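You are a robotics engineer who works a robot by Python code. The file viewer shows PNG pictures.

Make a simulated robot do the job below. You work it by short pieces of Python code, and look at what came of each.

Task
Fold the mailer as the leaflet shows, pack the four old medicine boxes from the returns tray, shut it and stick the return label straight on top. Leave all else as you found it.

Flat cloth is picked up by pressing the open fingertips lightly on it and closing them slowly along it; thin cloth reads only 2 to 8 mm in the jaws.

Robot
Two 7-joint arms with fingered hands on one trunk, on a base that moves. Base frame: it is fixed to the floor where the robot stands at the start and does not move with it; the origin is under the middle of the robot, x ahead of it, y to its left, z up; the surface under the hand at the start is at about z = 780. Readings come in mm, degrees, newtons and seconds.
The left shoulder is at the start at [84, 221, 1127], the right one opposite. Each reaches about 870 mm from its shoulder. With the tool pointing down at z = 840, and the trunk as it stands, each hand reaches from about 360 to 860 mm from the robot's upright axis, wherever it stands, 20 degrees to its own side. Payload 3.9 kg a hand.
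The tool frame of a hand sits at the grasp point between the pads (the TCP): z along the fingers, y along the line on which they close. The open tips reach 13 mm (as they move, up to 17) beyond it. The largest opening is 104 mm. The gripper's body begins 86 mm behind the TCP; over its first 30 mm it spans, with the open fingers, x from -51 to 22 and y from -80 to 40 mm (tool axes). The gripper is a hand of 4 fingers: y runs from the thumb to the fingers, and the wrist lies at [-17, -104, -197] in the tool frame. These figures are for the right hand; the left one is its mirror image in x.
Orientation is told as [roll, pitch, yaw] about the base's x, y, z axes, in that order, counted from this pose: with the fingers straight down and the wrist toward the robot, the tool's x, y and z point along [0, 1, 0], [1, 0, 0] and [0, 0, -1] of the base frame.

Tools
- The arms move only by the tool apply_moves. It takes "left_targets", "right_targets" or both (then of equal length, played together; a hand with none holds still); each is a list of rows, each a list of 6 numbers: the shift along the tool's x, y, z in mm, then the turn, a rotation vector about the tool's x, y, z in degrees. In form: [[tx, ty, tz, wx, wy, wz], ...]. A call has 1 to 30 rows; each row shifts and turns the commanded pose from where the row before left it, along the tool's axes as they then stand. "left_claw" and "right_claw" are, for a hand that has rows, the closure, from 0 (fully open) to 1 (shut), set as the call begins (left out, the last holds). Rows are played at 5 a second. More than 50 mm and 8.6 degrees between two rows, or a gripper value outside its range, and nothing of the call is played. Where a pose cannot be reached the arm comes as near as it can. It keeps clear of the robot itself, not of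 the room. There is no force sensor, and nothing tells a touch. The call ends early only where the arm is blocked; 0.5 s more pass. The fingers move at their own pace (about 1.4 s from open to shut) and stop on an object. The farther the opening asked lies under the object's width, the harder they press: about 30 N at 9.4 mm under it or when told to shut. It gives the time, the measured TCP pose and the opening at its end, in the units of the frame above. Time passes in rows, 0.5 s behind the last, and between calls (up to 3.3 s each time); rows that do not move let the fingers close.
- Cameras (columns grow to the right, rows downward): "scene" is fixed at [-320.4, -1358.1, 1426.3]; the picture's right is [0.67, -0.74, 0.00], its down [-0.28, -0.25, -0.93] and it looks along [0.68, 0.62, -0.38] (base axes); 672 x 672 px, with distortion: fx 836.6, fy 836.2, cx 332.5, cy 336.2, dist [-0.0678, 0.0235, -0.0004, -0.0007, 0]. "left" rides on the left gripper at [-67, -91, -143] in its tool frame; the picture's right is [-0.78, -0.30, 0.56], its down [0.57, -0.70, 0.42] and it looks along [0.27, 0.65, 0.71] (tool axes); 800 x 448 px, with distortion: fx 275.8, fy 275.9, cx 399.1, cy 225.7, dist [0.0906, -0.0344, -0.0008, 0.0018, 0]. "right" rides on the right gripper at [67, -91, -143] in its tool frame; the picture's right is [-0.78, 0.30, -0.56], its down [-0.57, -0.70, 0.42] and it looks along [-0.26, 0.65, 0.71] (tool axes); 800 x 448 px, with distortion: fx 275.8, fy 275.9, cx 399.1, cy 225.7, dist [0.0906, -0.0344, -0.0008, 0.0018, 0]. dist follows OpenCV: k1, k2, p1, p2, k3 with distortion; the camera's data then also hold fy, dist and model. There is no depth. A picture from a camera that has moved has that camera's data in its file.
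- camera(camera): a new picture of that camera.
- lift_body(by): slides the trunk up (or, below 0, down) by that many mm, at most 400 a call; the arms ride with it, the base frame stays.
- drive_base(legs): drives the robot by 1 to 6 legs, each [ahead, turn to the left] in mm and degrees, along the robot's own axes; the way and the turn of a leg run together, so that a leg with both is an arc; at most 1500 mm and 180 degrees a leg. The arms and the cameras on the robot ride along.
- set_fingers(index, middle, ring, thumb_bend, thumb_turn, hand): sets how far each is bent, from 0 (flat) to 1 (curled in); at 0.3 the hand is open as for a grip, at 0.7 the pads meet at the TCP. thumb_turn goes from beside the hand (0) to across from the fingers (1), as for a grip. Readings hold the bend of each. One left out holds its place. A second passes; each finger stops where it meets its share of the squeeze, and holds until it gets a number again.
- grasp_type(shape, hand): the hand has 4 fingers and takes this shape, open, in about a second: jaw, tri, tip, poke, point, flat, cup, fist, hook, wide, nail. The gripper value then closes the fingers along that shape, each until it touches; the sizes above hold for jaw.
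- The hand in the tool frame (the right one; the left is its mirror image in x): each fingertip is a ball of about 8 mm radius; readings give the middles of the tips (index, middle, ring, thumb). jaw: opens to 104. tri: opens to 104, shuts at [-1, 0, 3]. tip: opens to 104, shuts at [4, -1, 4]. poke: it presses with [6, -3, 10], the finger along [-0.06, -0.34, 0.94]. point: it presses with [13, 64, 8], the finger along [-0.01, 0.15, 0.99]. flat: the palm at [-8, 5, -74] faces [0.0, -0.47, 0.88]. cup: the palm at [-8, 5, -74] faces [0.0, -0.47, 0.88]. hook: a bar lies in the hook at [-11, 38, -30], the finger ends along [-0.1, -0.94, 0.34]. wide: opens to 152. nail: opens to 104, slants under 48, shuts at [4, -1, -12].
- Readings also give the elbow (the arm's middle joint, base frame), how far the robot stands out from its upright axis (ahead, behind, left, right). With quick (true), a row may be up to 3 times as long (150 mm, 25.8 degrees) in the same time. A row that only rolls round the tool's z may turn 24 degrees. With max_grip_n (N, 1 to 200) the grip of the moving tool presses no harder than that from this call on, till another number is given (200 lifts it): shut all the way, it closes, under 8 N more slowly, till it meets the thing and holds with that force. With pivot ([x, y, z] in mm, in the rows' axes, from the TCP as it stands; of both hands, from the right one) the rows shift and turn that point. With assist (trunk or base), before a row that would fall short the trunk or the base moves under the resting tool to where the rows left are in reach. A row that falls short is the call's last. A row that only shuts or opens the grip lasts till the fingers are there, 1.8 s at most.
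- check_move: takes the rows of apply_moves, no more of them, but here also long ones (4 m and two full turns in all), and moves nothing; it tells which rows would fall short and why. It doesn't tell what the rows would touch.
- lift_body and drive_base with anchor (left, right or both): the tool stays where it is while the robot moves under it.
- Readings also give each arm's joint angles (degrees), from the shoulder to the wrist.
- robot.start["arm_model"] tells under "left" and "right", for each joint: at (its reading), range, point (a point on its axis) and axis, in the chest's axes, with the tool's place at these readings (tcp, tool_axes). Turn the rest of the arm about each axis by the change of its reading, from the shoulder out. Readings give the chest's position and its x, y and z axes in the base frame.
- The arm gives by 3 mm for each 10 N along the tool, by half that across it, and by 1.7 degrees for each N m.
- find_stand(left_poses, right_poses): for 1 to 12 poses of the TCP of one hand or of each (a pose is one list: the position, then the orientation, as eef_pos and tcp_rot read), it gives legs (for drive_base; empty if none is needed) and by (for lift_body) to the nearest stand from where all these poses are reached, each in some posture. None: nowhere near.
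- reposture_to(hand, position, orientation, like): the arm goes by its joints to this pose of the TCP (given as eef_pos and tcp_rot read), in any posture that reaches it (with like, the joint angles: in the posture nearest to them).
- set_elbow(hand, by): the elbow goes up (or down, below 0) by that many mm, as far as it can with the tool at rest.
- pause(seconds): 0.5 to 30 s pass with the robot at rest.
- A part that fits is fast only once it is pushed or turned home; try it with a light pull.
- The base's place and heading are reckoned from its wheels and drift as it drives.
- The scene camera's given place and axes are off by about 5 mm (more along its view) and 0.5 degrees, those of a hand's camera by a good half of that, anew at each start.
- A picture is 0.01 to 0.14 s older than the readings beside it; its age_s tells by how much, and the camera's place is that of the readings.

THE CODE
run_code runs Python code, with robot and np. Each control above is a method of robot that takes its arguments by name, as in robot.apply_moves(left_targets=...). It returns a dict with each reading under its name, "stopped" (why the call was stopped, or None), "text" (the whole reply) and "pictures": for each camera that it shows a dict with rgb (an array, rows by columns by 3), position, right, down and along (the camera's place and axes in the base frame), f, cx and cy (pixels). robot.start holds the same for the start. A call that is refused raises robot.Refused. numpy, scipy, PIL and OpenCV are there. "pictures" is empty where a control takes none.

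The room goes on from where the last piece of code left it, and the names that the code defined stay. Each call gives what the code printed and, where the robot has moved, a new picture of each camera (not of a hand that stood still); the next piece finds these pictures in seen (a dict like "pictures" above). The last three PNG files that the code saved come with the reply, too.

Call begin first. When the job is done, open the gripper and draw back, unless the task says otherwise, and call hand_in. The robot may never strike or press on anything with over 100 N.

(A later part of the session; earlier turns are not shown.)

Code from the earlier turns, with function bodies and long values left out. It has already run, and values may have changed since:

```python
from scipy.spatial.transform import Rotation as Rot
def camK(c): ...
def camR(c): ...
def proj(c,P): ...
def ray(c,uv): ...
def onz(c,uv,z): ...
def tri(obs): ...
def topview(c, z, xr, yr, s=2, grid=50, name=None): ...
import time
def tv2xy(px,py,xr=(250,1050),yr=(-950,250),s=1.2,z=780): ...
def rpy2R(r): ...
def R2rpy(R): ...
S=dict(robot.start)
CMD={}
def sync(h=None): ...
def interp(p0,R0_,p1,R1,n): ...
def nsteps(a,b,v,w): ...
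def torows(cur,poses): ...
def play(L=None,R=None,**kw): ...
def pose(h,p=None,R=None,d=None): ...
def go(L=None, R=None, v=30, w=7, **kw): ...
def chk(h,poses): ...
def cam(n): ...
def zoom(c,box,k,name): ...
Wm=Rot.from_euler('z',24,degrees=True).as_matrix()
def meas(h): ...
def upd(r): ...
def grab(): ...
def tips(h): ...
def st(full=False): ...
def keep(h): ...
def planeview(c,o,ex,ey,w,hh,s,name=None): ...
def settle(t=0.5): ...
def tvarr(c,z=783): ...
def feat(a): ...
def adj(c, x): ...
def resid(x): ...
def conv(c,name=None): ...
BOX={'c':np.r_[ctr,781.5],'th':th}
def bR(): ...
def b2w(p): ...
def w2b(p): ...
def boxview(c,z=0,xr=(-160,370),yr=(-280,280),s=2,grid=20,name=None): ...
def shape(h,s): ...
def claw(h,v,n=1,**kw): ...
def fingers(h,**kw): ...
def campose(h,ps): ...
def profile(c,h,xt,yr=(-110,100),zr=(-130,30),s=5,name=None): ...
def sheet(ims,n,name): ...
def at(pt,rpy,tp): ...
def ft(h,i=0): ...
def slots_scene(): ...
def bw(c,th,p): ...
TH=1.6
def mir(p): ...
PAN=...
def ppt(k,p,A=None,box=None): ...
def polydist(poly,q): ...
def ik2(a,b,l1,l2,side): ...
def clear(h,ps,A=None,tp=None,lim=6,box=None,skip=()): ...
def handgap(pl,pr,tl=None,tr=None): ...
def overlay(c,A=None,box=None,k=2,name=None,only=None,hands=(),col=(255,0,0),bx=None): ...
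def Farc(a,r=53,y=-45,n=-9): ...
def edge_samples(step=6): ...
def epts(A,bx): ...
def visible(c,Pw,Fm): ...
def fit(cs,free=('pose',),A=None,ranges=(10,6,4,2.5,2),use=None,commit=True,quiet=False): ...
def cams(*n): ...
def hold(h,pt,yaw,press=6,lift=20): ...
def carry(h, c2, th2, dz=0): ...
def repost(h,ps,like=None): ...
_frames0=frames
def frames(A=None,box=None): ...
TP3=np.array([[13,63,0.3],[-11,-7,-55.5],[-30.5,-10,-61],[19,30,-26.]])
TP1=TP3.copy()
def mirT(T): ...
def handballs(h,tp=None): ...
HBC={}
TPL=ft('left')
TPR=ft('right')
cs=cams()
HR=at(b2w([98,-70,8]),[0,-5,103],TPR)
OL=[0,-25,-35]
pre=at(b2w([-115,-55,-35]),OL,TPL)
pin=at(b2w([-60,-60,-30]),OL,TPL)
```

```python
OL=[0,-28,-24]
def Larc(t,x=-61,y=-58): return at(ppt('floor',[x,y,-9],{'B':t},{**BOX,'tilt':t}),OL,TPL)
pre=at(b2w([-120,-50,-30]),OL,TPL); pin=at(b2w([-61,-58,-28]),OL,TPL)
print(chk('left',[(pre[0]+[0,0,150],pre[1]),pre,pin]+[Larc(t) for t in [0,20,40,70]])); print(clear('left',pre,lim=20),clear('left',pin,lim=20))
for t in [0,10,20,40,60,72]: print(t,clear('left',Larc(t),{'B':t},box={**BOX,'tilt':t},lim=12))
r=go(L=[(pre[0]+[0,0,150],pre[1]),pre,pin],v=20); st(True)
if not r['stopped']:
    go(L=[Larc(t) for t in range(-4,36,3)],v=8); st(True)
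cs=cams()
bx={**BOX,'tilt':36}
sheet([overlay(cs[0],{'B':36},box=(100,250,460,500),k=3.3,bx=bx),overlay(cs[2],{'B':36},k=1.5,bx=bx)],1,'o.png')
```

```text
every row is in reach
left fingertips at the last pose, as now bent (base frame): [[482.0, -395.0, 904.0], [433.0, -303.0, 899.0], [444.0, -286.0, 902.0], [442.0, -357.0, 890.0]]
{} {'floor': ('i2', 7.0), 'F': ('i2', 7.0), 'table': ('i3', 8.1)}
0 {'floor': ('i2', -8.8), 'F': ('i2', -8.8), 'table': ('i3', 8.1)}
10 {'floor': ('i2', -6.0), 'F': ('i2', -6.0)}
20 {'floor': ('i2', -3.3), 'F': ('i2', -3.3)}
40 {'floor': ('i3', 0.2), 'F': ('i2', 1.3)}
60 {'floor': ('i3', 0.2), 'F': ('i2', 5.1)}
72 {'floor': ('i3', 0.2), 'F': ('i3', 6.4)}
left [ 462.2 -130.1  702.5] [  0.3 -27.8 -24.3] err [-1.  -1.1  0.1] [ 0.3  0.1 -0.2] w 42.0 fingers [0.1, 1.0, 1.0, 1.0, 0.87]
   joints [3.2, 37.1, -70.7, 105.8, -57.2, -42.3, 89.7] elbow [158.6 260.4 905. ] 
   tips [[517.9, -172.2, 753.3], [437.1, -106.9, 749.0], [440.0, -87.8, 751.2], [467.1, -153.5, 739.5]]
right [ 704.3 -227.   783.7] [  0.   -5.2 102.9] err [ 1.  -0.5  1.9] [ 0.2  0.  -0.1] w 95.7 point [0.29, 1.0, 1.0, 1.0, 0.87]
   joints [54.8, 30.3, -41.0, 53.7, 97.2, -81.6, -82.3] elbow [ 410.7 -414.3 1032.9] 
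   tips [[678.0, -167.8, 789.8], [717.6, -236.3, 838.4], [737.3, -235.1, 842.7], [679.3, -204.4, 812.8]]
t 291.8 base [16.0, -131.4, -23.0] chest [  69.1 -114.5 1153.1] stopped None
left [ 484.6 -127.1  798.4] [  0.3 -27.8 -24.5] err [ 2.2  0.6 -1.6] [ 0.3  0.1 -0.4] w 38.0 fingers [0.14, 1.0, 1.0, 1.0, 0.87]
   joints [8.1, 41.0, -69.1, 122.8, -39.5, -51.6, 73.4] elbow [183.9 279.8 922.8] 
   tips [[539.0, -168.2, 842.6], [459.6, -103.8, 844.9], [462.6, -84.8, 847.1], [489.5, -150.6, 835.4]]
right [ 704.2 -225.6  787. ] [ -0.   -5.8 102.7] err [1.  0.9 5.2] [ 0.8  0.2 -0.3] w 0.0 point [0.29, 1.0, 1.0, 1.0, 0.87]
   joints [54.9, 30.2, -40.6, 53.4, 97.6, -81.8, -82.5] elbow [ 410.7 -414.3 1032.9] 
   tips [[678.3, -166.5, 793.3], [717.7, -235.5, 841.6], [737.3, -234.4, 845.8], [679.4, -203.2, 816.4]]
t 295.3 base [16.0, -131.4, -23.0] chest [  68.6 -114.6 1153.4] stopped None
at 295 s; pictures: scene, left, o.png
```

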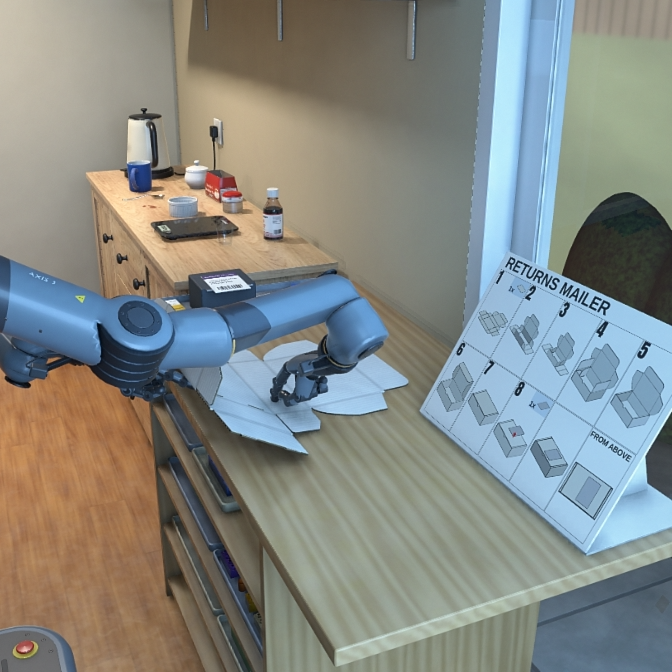

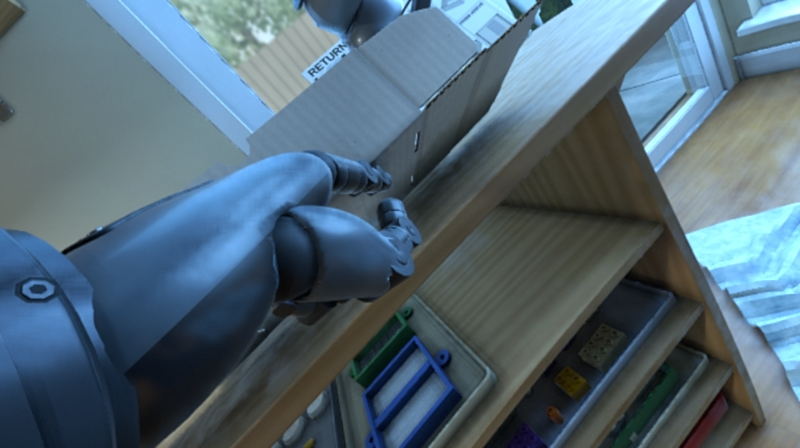

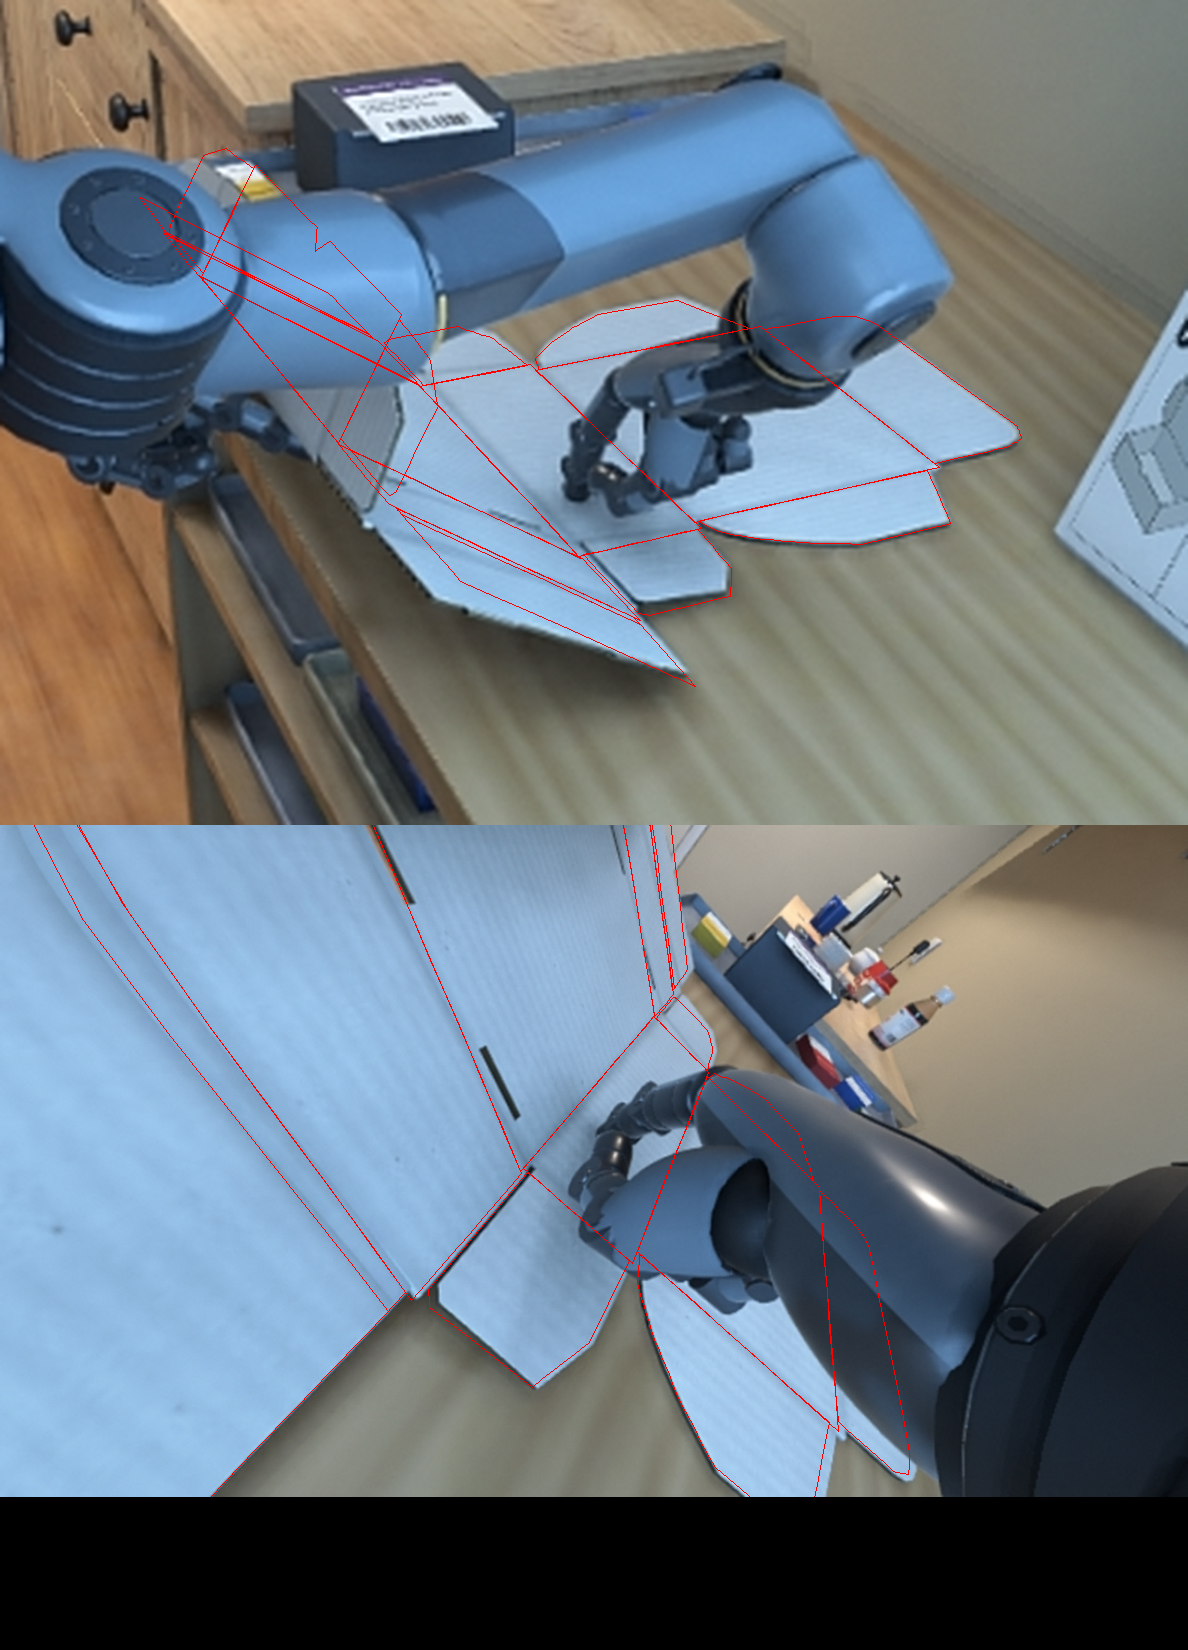

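```python
go(R=pose('right',d=[0,0,-3]))
go(L=[Larc(t) for t in range(38,75,3)],v=8); st(True)
cs=cams()
bx={**BOX,'tilt':70}
sheet([overlay(cs[0],{'B':70},box=(100,250,460,500),k=3.3,bx=bx),overlay(cs[2],{'B':70},k=1.5,bx=bx)],1,'o.png')
```

```text
left [ 552.6 -123.8  858.1] [  0.3 -27.9 -24.4] err [ 0.2 -1.   0.7] [ 0.3 -0.  -0.3] w 44.1 fingers [0.06, 1.0, 1.0, 1.0, 0.87]
   joints [19.0, 40.6, -62.7, 124.6, -21.2, -54.9, 65.4] elbow [243.6 273.2 937.6] 
   tips [[610.4, -167.2, 912.8], [527.6, -100.6, 904.6], [530.5, -81.5, 906.7], [557.5, -147.3, 895.1]]
right [ 704.1 -224.8  783. ] [  0.1  -5.9 102.9] err [0.8 1.7 4.2] [ 0.9  0.3 -0.1] w 0.0 point [0.3, 1.0, 1.0, 1.0, 0.87]
   joints [55.2, 29.6, -40.7, 52.0, 97.6, -81.8, -83.4] elbow [ 410.4 -412.6 1037.5] 
   tips [[677.7, -167.6, 788.2], [717.7, -234.8, 837.6], [737.3, -233.6, 841.7], [679.2, -202.5, 812.5]]
t 299.2 base [16.0, -131.4, -23.0] chest [  68.3 -114.4 1152.4] stopped None
at 299 s; pictures: scene, left, o.png
```

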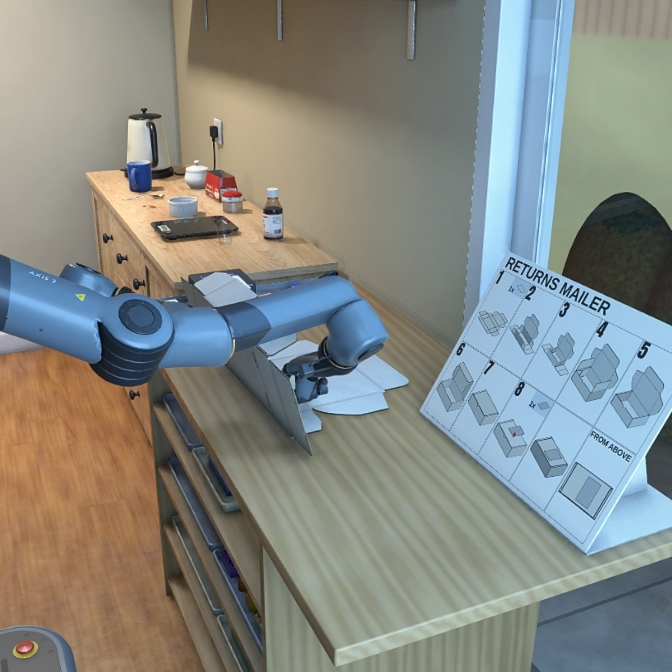

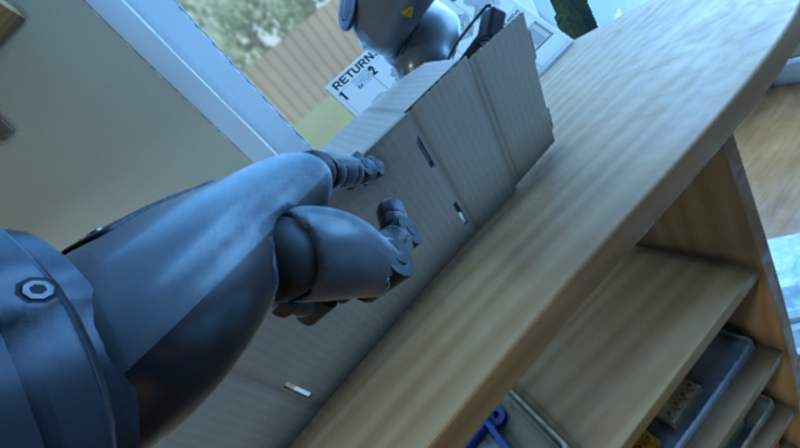

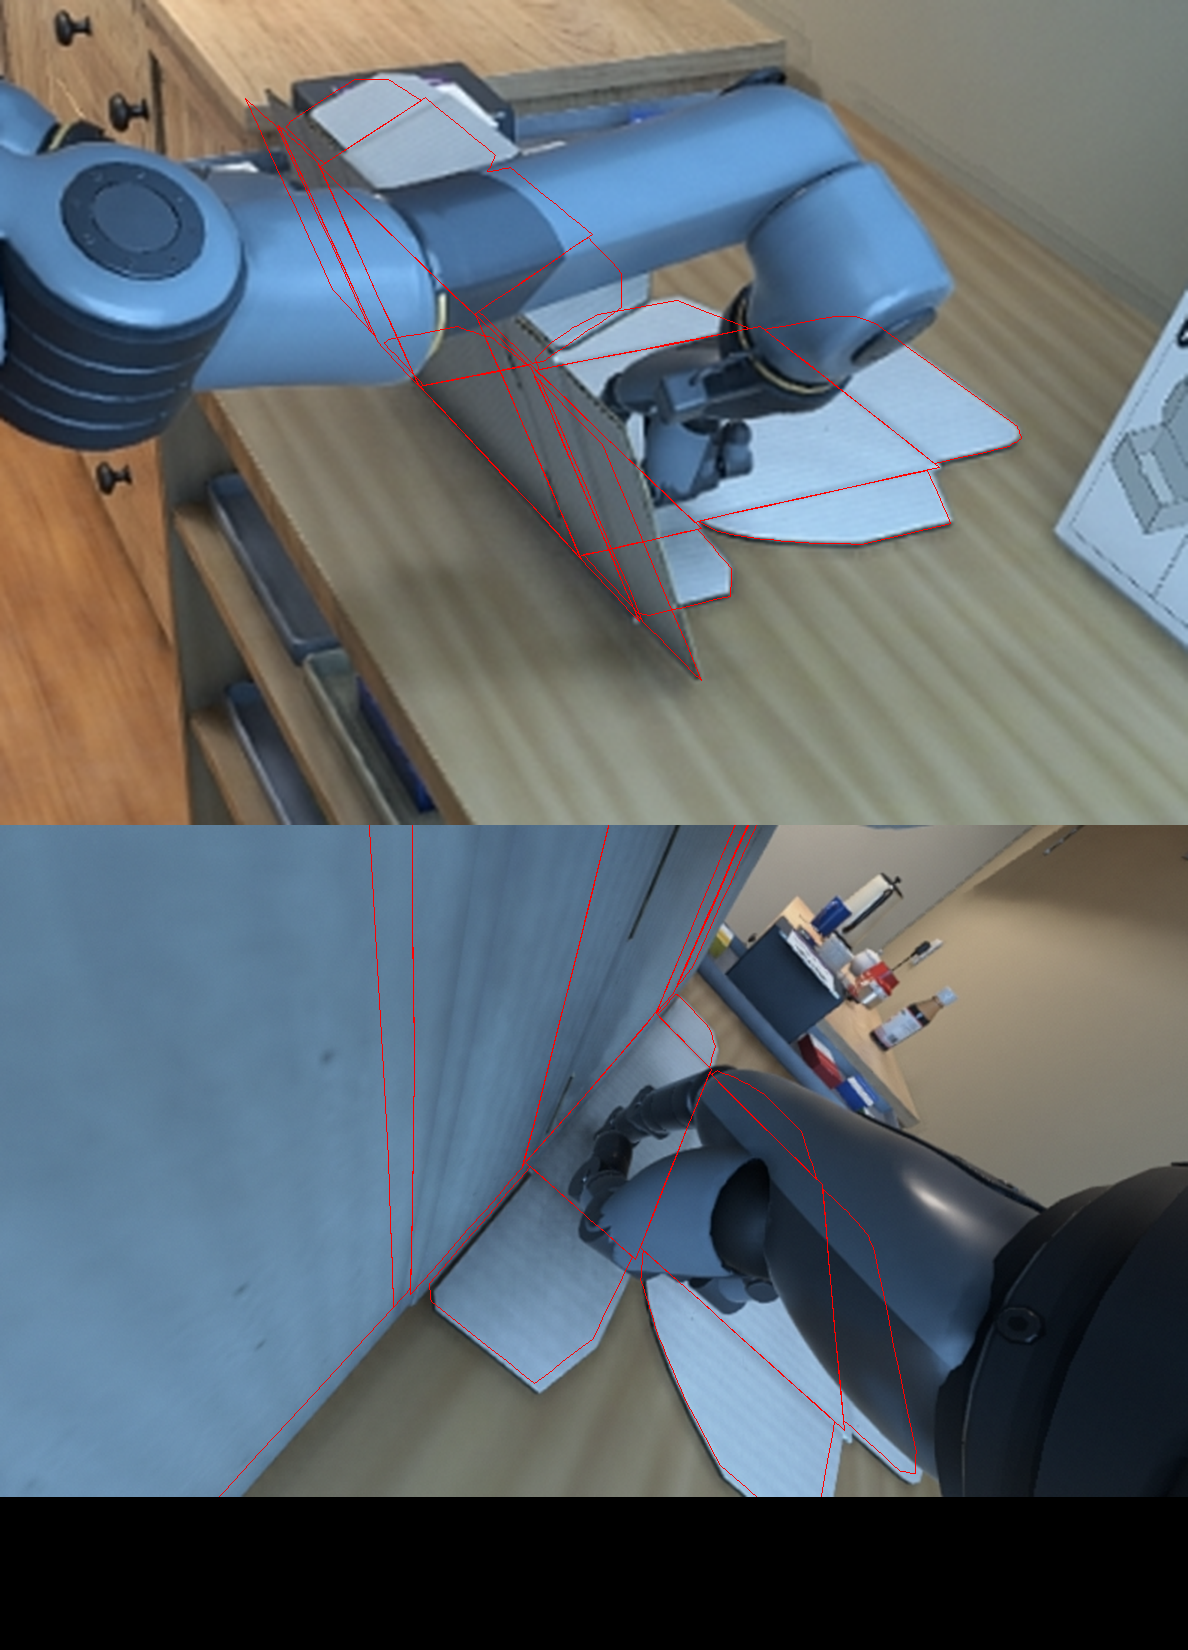

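```python
go(L=[Larc(t) for t in range(70,19,-5)],v=10)
go(L=pose('left',d=[-50,0,0]),v=15)
go(R=pose('right',d=[0,0,14]),v=4)
go(R=pose('right',d=[30,-130,70]),v=15); st(True)
cs=cams()
bx={**BOX,'tilt':38}
sheet([overlay(cs[0],{'B':38},box=(100,250,460,500),k=3.3,bx=bx),overlay(cs[2],{'B':38},k=1.5,bx=bx)],1,'o.png')
```

```text
left [ 419.7 -128.3  767. ] [  0.2 -27.9 -24.2] err [ 1.5  0.3 -0.5] [ 0.2  0.  -0.1] w 51.0 fingers [0.0, 1.0, 1.0, 1.0, 0.87]
   joints [-0.7, 41.8, -73.4, 121.5, -54.3, -50.5, 80.5] elbow [135.9 281.7 918.6] 
   tips [[479.9, -174.1, 833.2], [394.6, -105.1, 813.5], [397.5, -86.0, 815.6], [424.6, -151.7, 804.0]]
right [ 733.  -354.9  864.4] [  0.   -5.1 102.9] err [-0.2  1.6  1.6] [ 0.1  0.  -0.1] w 96.2 point [0.3, 1.0, 1.0, 1.0, 0.87]
   joints [66.6, 35.2, -36.9, 32.1, 99.5, -96.7, -96.0] elbow [ 430.  -422.2 1097.9] 
   tips [[706.4, -297.3, 869.3], [746.3, -364.2, 919.1], [766.0, -363.0, 923.4], [708.1, -332.3, 893.5]]
t 309.2 base [16.0, -131.4, -23.0] chest [  69.3 -113.5 1152.7] stopped None
at 309 s; pictures: scene, right, left, o.png
```

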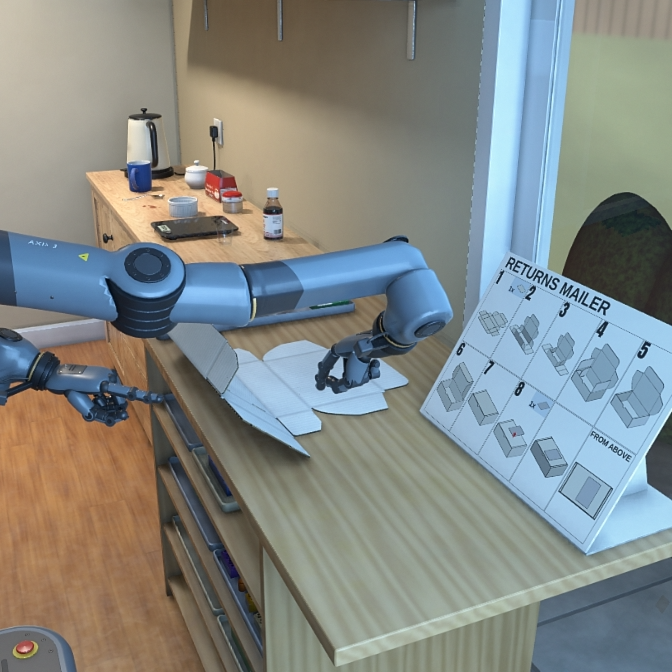

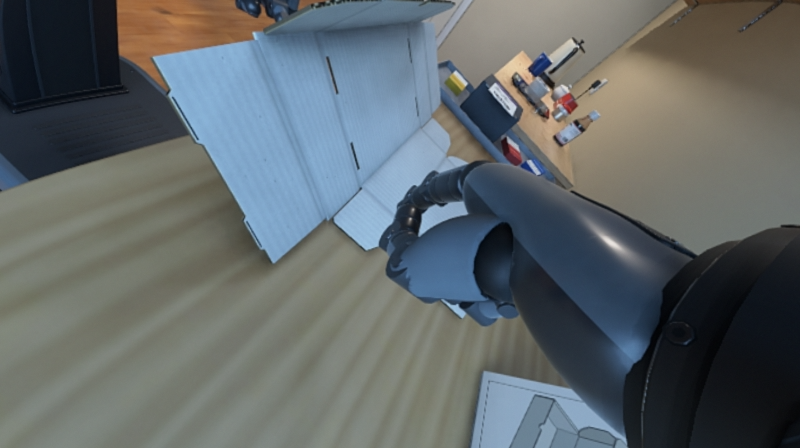

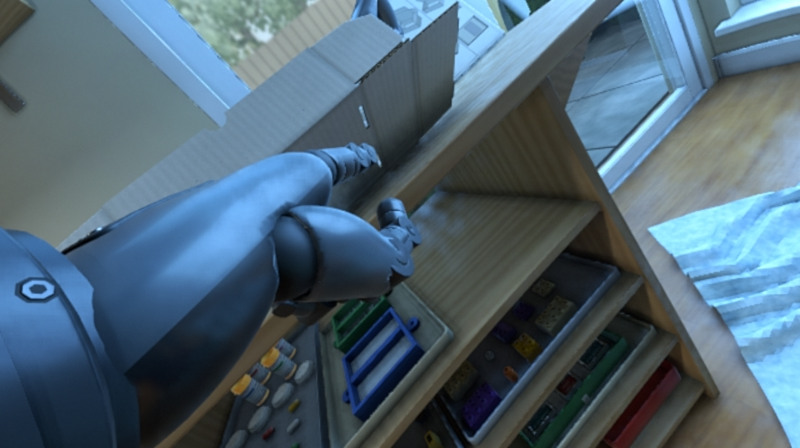

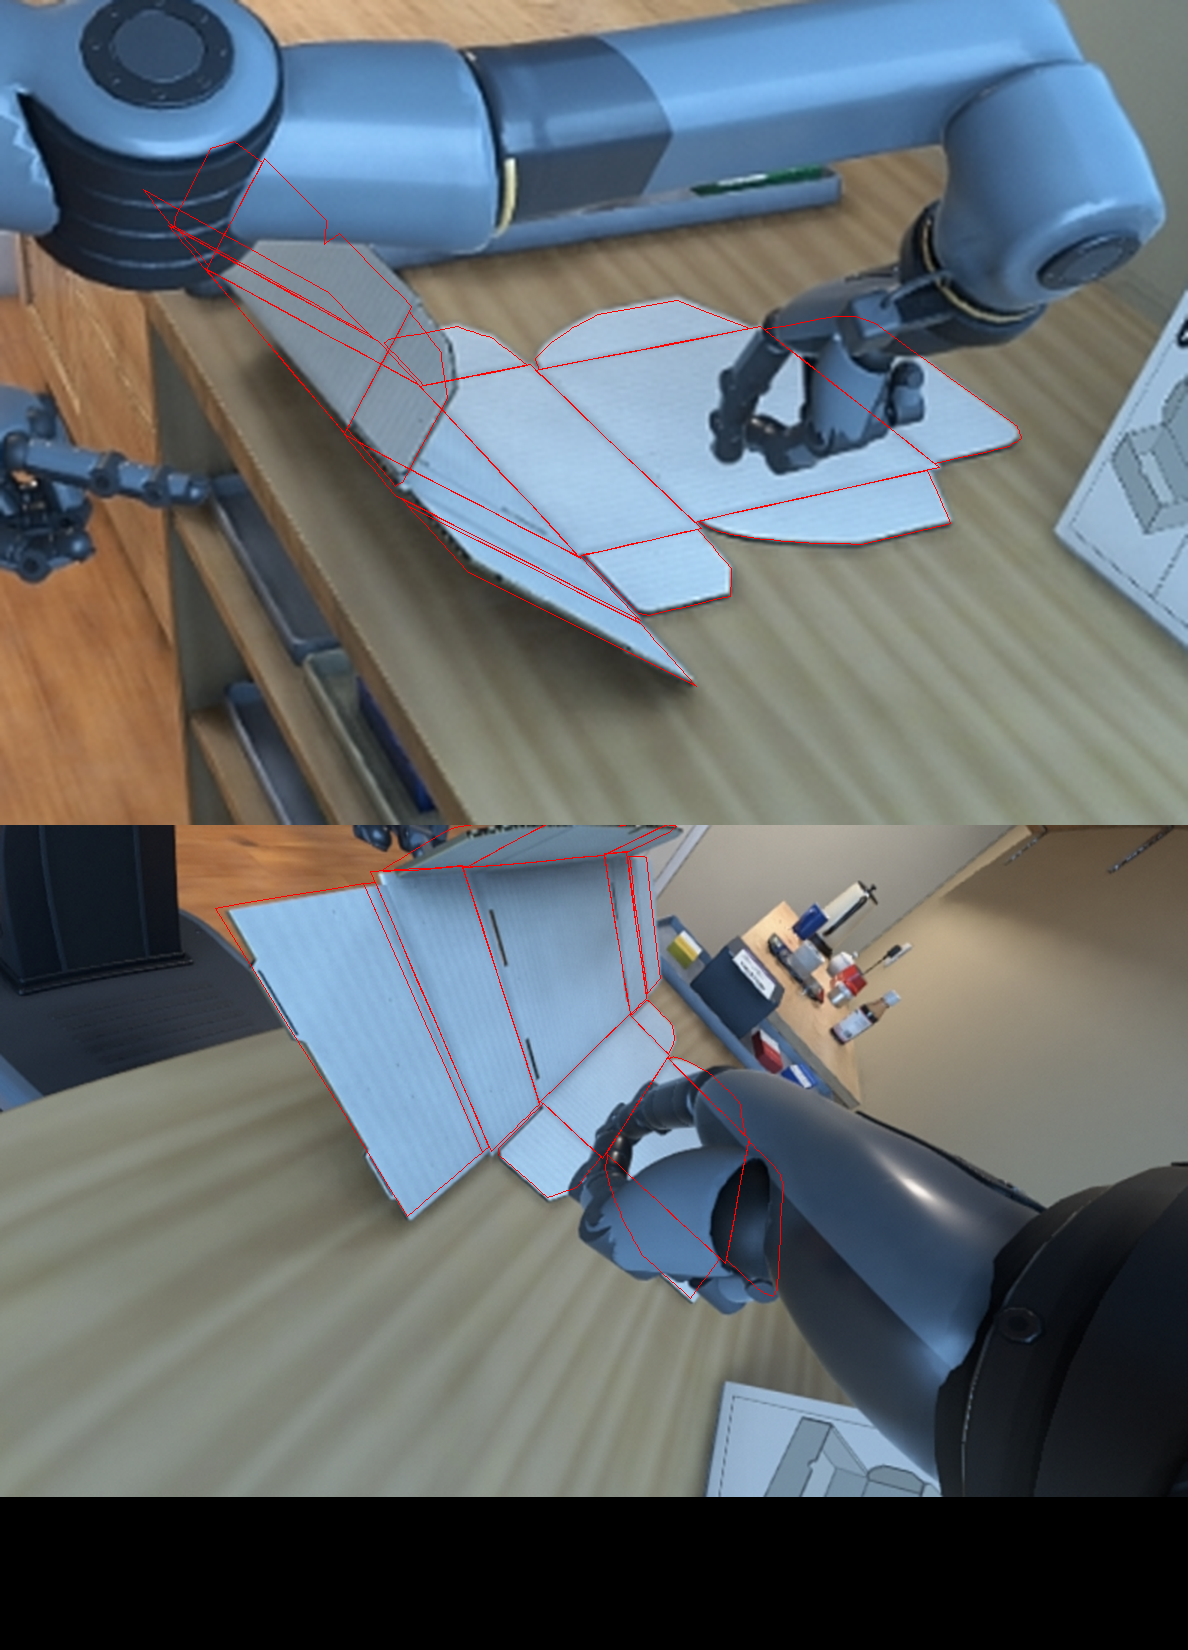

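```python
AM=robot.start['arm_model']
def chest(dz=0,du=0):
    return Wm@np.array(S['chest position'])+[du,0,dz], Wm@np.array(S['chest axes']).T
def fk(h,q,ch=None,full=False):
    m=AM[h]; R=np.eye(3); t=np.zeros(3); ax=[];pt=[]
    for i in range(7):
        a=np.array(m['axis'][i]); p=np.array(m['point'][i]); ax.append(R@a); pt.append(R@p+t)
        th=np.radians(q[i]-m['at'][i]); K=np.array([[0,-a[2],a[1]],[a[2],0,-a[0]],[-a[1],a[0],0]]); Ri=np.eye(3)+np.sin(th)*K+(1-np.cos(th))*K@K
        t=t+R@(p-Ri@p); R=R@Ri
    cp,cR=ch or chest(); p=cp+cR@(R@np.array(m['tcp'])+t); Rt=cR@R@np.array(m['tool_axes']).T
    if full: return p,Rt,np.array(ax)@cR.T,np.array(pt)@cR.T+cp
    return p,Rt
def ik(h,ps,q0=None,ch=None,it=60):
    ch=ch or chest(); q=np.array(q0 if q0 is not None else S[h+'_joint angles'],float); rg=np.array(AM[h]['range']); lo,hi=rg[:,0]+2,rg[:,1]-2; lo[3]=15
    for k in range(it):
        p,R,ax,pt=fk(h,q,ch,True); e=np.r_[ps[0]-p,200*Rot.from_matrix(ps[1]@R.T).as_rotvec()]
        if np.linalg.norm(e)<0.5: break
        J=np.r_[np.cross(ax,p-pt).T,200*ax.T]
        for _ in range(2):
            dq=np.degrees(J.T@np.linalg.solve(J@J.T+100*np.eye(6),e)); bad=((q>=hi)&(dq>0))|((q<=lo)&(dq<0))
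            if not bad.any(): break
            J[:,bad]=0
        dq*=min(1,20/np.abs(dq).max()); q=np.clip(q+dq,lo,hi)
    return q,float(np.linalg.norm(e))
for h in ['left','right']:
    p,R=fk(h,S[h+'_joint angles']); print(p-meas(h)[0],R2rpy(R)-R2rpy(meas(h)[1]))
def mind(h,ps,Fm,tp=None,ex=(),keys=None,table=True):
    C,N=handballs(h,tp); m=np.array([n not in ex for n in N]); Wp=ps[0]+C[:,:3]@ps[1].T; best=(1e9,'','')
    for k,(R,t) in Fm.items():
        if keys is not None and k not in keys: continue
        d=polydist(PAN[k][1],(Wp[m]-t)@R)-C[m,3]-TH/2; i=d.argmin()
        if d[i]<best[0]: best=(round(float(d[i]),1),k,np.array(N)[m][i].item())
    if table:
        dx=np.maximum(535-Wp[:,0],0); dz=Wp[:,2]-780; d=np.where(dz>0,np.hypot(dx,dz),np.where(dx>0,dx,dz))-C[:,3]; i=d.argmin()
        if d[i]<best[0]: best=(round(float(d[i]),1),'table',N[i])
    return best
import itertools
TPF=np.array([[16,92.5,-18.6],[-10,105,-19],[-38.6,97,-24],[42.6,54.6,-47]])
sh=chest()[0]+chest()[1]@np.array([82,-222,4])
for al in [41,60,90]:
  Fm=frames({'B':al}); out=[]
  for nm,T in [('p1',TP1),('p3',TP3)]:
    for r_,k in [(58,'B'),(90,'lid')]:
      pt=ppt(k,[74.5+r_,-92,-9],{'B':al})
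      for ro,pi,ya in itertools.product([-45,-20,0,20,45,70],[-40,-20,0,20],[70,90,110,130]):
        R=Rot.from_euler('z',ya,degrees=True).as_matrix()@rpy2R([ro,pi,0]); ps=at(pt,R,T[0])
        d=mind('right',ps,Fm,T,ex=('i3',),keys=('B','lid','eBR','DR','SR','IR')); wr=ps[0]+R@[-17,-104,-197]
        out.append((d,nm,r_,(ro,pi,ya),round(np.linalg.norm(wr-sh)),np.round(wr)))
  out.sort(key=lambda o:-min(o[0][0],3)+max(o[4]-640,0)*0.03)
  print(al); [print('  ',o) for o in out[:8]]
```

```text
[-0.7  0.3 -1.9] [ 0.   0.1 -0.1]
[ 0.1  0.2 -1.5] [-0.   0.  -0.1]
41
   ((1.0, 'lid', 'i2'), 'p1', 90, (70, 0, 70), 748, array([ 837., -430.,  865.]))
   ((1.4, 'lid', 'i2'), 'p1', 58, (70, 20, 90), 775, array([ 889., -358.,  907.]))
   ((2.8, 'lid', 'i2'), 'p1', 58, (70, 20, 130), 846, array([ 953., -202.,  907.]))
   ((2.1, 'lid', 'i2'), 'p1', 90, (0, -40, 130), 827, array([ 923., -371.,  852.]))
   ((2.6, 'lid', 'i2'), 'p3', 58, (70, 20, 130), 846, array([ 948., -176.,  906.]))
   ((4.6, 'lid', 'i2'), 'p1', 90, (70, 0, 110), 862, array([ 967., -305.,  865.]))
   ((4.4, 'lid', 'i2'), 'p3', 90, (70, 0, 110), 865, array([ 971., -280.,  872.]))
   ((2.8, 'lid', 'i2'), 'p1', 90, (70, 20, 130), 863, array([ 977., -200.,  928.]))
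60
   ((2.2, 'lid', 'i2'), 'p1', 90, (70, 20, 70), 704, array([ 824., -411.,  949.]))
   ((3.3, 'lid', 'i2'), 'p3', 58, (45, -20, 90), 753, array([ 854., -390.,  880.]))
   ((3.1, 'DR', 't3'), 'p3', 90, (70, -20, 70), 757, array([ 835., -419.,  834.]))
   ((3.4, 'lid', 'i2'), 'p1', 90, (45, -20, 90), 758, array([ 861., -406.,  890.]))
   ((3.3, 'lid', 'i2'), 'p3', 90, (45, -20, 90), 758, array([ 870., -389.,  908.]))
   ((3.5, 'lid', 'i2'), 'p3', 58, (45, 0, 110), 776, array([ 901., -295.,  945.]))
   ((4.0, 'B', 'i2'), 'p1', 58, (45, 0, 110), 778, array([ 901., -318.,  933.]))
   ((2.0, 'B', 'i2'), 'p1', 58, (20, -20, 110), 747, array([ 860., -380.,  913.]))
90
   ((3.7, 'lid', 'i2'), 'p3', 90, (20, 20, 110), 641, array([ 789., -253., 1092.]))
   ((4.2, 'lid', 'i2'), 'p1', 90, (20, 20, 110), 645, array([ 794., -278., 1087.]))
   ((3.7, 'lid', 'i2'), 'p3', 58, (20, 20, 110), 645, array([ 789., -253., 1060.]))
   ((4.2, 'lid', 'i2'), 'p1', 58, (20, 20, 110), 649, array([ 794., -278., 1055.]))
   ((2.6, 'lid', 'i2'), 'p1', 90, (20, -20, 90), 642, array([ 758., -427.,  957.]))
   ((2.8, 'lid', 'i2'), 'p1', 90, (0, -20, 110), 652, array([ 778., -409.,  978.]))
   ((3.3, 'lid', 'i2'), 'p3', 90, (20, 20, 130), 661, array([ 801., -207., 1092.]))
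   ((4.1, 'lid', 'i2'), 'p1', 90, (0, 0, 130), 664, array([ 811., -319., 1054.]))
at 309 s; pictures: none, as the robot has not moved
```

```python
FB=np.array([0,.15,.3,.45,.6,.7,.78,.93,1.0])
FTAB=np.array([[[17,97.5,-26.7],[13,79.5,-7.7],[12.6,59,2.8],[10.5,40,4],[8.7,20.2,4],[7.4,8.2,4.1],[7,-2,-3],[7,-4,-44],[7,-7,-55]],
 [[-11.3,106,-18.7],[-11.6,85.2,-2.5],[-10.6,60.2,4.3],[-11,40.8,4],[-11.1,19.9,3.4],[-11.4,7.9,4.7],[-11,-2,-5],[-11,-4,-46],[-11,-7,-55.5]],
 [[-39.7,96.5,-23.5],[-37.1,79.5,-9.3],[-35.1,59.6,.8],[-32.9,40,0],[-31.1,20.5,1],[-30.3,8.5,1.1],[-30,-2,-8],[-30,-6,-52],[-30.5,-10,-61]]])
THB={'tuck':[19,30,-26],'open':[0,-60,1],'wide':[2,-78,-7],'out':[100,-28,-80],'flat':[42.6,54.6,-47]}
def cfg(i,m,r,t,h='right'):
    T=np.array([[np.interp(b,FB,FTAB[k,:,j]) for j in range(3)] for k,b in enumerate((i,m,r))]+[THB[t] if isinstance(t,str) else t],float)
    return T if h=='right' else mirT(T)
def batch_clear(h,T,Ps,Rs,Fm,keys,ex=(),tipslack=None):
    C,N=handballs(h,T); m=np.array([n not in ex for n in N]); sub=np.zeros(len(C),bool); sub[::2]=True; sub[-2:]=True
    Wp=Ps[:,None]+np.einsum('nij,kj->nki',Rs,C[:,:3]); out=np.full(len(Ps),1e9); mm=m&sub
    for k in keys:
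        R,t=Fm[k]; q=((Wp[:,mm]-t)@R); d=polydist(PAN[k][1],q.reshape(-1,3)).reshape(len(Ps),-1)-C[mm,3]-TH/2; out=np.minimum(out,d.min(1))
    dx=np.maximum(535-Wp[...,0],0); dz=Wp[...,2]-780; d=np.where(dz>0,np.hypot(dx,dz),np.where(dx>0,dx,dz))-C[:,3]
    return np.minimum(out,d.min(1))
rng=np.random.default_rng(0)
RS=Rot.random(60000,random_state=1).as_matrix()
wv=RS@np.array([-17,-104,-197.]); RS=RS[(wv[:,1]<-60)&(wv[:,2]>0)&(wv[:,0]<150)&(RS[:,2,0]>-0.3)]; print(len(RS)); RS=RS[:3500]
t0=time.time()
for al in [41,90]:
  Fm=frames({'B':al}); out=[]
  for cf,fi in [((.7,.7,.7,'out'),1),((.7,.7,.7,'open'),1),((.7,.5,.5,'out'),0),((.6,.6,.6,'out'),1),((.3,.3,.7,'out'),2)]:
    T=cfg(*cf)
    for r_,k in [(58,'B'),(85,'lid')]:
      pt=ppt(k,[74.5+r_,-98,-9],{'B':al}); Ps=pt-RS@T[fi]
      d=batch_clear('right',T,Ps,RS,Fm,('B','lid','eBR','DR','SR','IR'),ex=('i3','m3','r3')); wd=np.linalg.norm(Ps+RS@[-17,-104,-197.]-sh,axis=1)
      sc=np.minimum(d,4)-np.maximum(wd-630,0)*0.05
      for j in np.argsort(-sc)[:1]: out.append((round(sc[j],1),round(d[j],1),cf,r_,np.round(R2rpy(RS[j])),round(wd[j]),int(((d>1)&(wd<650)).sum())))
  out.sort(key=lambda o:-o[0]); print(al,time.time()-t0); [print('  ',o) for o in out]
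```

```text
5875
41 37.325681924819946
   (np.float64(4.0), np.float64(7.3), (0.7, 0.7, 0.7, 'out'), 85, array([78., 62., -1.]), 588, 41)
   (np.float64(4.0), np.float64(7.0), (0.7, 0.7, 0.7, 'open'), 85, array([88., 69., 11.]), 616, 52)
   (np.float64(4.0), np.float64(6.4), (0.6, 0.6, 0.6, 'out'), 85, array([83., 51.,  5.]), 573, 52)
   (np.float64(4.0), np.float64(7.9), (0.3, 0.3, 0.7, 'out'), 58, array([87., 33., 13.]), 585, 17)
   (np.float64(4.0), np.float64(7.4), (0.3, 0.3, 0.7, 'out'), 85, array([86., 52., 15.]), 622, 71)
   (np.float64(3.5), np.float64(3.5), (0.6, 0.6, 0.6, 'out'), 58, array([66., 45.,  1.]), 562, 3)
   (np.float64(2.7), np.float64(2.7), (0.7, 0.7, 0.7, 'open'), 58, array([ 37.,  67., -30.]), 606, 11)
   (np.float64(2.1), np.float64(2.1), (0.7, 0.7, 0.7, 'out'), 58, array([58., 47., -5.]), 568, 7)
   (np.float64(1.3), np.float64(1.3), (0.7, 0.5, 0.5, 'out'), 85, array([74.,  8., 23.]), 625, 4)
   (np.float64(-3.8), np.float64(-0.7), (0.7, 0.5, 0.5, 'out'), 58, array([ 66., -21.,  46.]), 692, 0)
90 66.66534900665283
   (np.float64(4.0), np.float64(13.2), (0.7, 0.7, 0.7, 'out'), 58, array([83., 23., 37.]), 616, 291)
   (np.float64(4.0), np.float64(8.2), (0.7, 0.7, 0.7, 'out'), 85, array([82., 21., 18.]), 539, 366)
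   (np.float64(4.0), np.float64(5.8), (0.7, 0.7, 0.7, 'open'), 58, array([67., 14., -4.]), 464, 98)
   (np.float64(4.0), np.float64(7.5), (0.7, 0.7, 0.7, 'open'), 85, array([75., 12., 10.]), 504, 64)
   (np.float64(4.0), np.float64(6.4), (0.7, 0.5, 0.5, 'out'), 58, array([ 65., -20.,  36.]), 609, 365)
   (np.float64(4.0), np.float64(8.9), (0.7, 0.5, 0.5, 'out'), 85, array([54., 33., 19.]), 550, 466)
   (np.float64(4.0), np.float64(9.2), (0.6, 0.6, 0.6, 'out'), 58, array([28., 38., 21.]), 568, 274)
   (np.float64(4.0), np.float64(8.0), (0.6, 0.6, 0.6, 'out'), 85, array([71., 43., 28.]), 582, 340)
   (np.float64(4.0), np.float64(7.6), (0.3, 0.3, 0.7, 'out'), 58, array([ 63., -30.,  42.]), 596, 438)
   (np.float64(4.0), np.float64(9.4), (0.3, 0.3, 0.7, 'out'), 85, array([80., -1., 39.]), 604, 644)
at 309 s; pictures: none, as the robot has not moved
```

```python
go(R=pose('right',p=[660,-430,930],R=[20,0,60]),v=25)
shape('left','point'); settle(0.5); TPL=ft('left'); print(TPL)
OL=[0,-8,-50]
def Lp(t): return at(ppt('IL',[-15,212,9],{'B':41},{**BOX,'tilt':t}),OL,TPL)
for t in [50,41,30,20,10,0]: print(t,clear('left',Lp(t),{'B':41},box={**BOX,'tilt':min(t,41)},lim=15))
p0=Lp(52); w1=pose('left',p=[400,20,900]); w2=(np.array([430,130,990.]),p0[1]); w3=(p0[0]+[0,0,90],p0[1])
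for w_ in [w1,w2,w3]: print(clear('left',w_,{'B':41},box={**BOX,'tilt':41},lim=40))
print(chk('left',[w1,w2,w3,p0,Lp(0)]))
r=go(L=[w1,w2,w3,p0],v=25)
if not r['stopped']: go(L=[Lp(t) for t in range(45,-1,-5)],v=8)
st(True)
cs=cams(); fit(cs,('pose','F','B','lid'),{'B':38},ranges=(15,10,6,4,2.5,2))
sheet([overlay(cs[0],box=(100,200,460,500),k=3.3),overlay(cs[2],k=1.5)],1,'o.png')
```

```text
[-11.9  58.7   2.6]
50 {'IL': ('t2', 6.0)}
41 {'PL': ('i3', 13.6), 'IL': ('t2', -7.9)}
30 {'PL': ('i3', 13.6), 'IL': ('t2', 0.1)}
20 {'PL': ('i3', 13.6), 'IL': ('i3', 0.2)}
10 {'PL': ('i3', 13.6), 'IL': ('i3', 0.2)}
0 {'PL': ('i3', 13.6), 'IL': ('i3', 0.2), 'table': ('i3', 1.7)}
{}
{}
{}
left hand would fall short: row 1, 2, 3, 4 (row 1: joint 4 at its end (1 is at the shoulder); short by 73.0 mm and 0.0 degrees; another posture of the arm reaches the last pose; with assist the robot looks for a place from which the rows are in reach)
left fingertips at the last pose, as now bent (base frame): [[541.0, -129.0, 788.0], [542.0, -52.0, 838.0], [560.0, -43.0, 842.0], [525.0, -100.0, 813.0]]
left [394.4 -64.  778.1] [  0.1 -28.2 -24.1] err [-123.3 -218.3   -6. ] [-12.2 -16.3  25.7] w 0.0 point [0.29, 1.0, 1.0, 1.0, 0.87]
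   joints [-24.7, 46.8, -54.9, 129.5, -60.5, -34.0, 75.7] elbow [ 27.8 296.9 953.2] 
   tips [[437.9, -96.5, 803.5], [369.1, -40.6, 824.4], [372.0, -21.5, 826.4], [399.3, -87.2, 815.2]]
right [ 658.9 -430.5  930.6] [20.   0.1 60.2] err [-1.1 -0.5  0.6] [-0.1  0.   0.2] w 96.2 point [0.3, 1.0, 1.0, 1.0, 0.87]
   joints [45.1, 64.6, -29.4, 75.2, 111.6, -86.1, -38.4] elbow [ 325.5 -563.  1097.5] 
   tips [[679.0, -370.2, 934.4], [680.8, -451.2, 979.1], [696.5, -463.4, 976.7], [666.0, -399.9, 962.1]]
t 317.6 base [16.0, -131.4, -23.0] chest [  69.  -114.2 1151.9] stopped None
fit [ 579.2 -107.1  781.5] 3.93 {'F': np.float64(84.3), 'B': np.float64(47.3), 'lid': np.float64(-16.2)} n 277 {'F': 13, 'B': 1, 'lid': 1} med 0.4
at 318 s; pictures: scene, right, left, o.png
```

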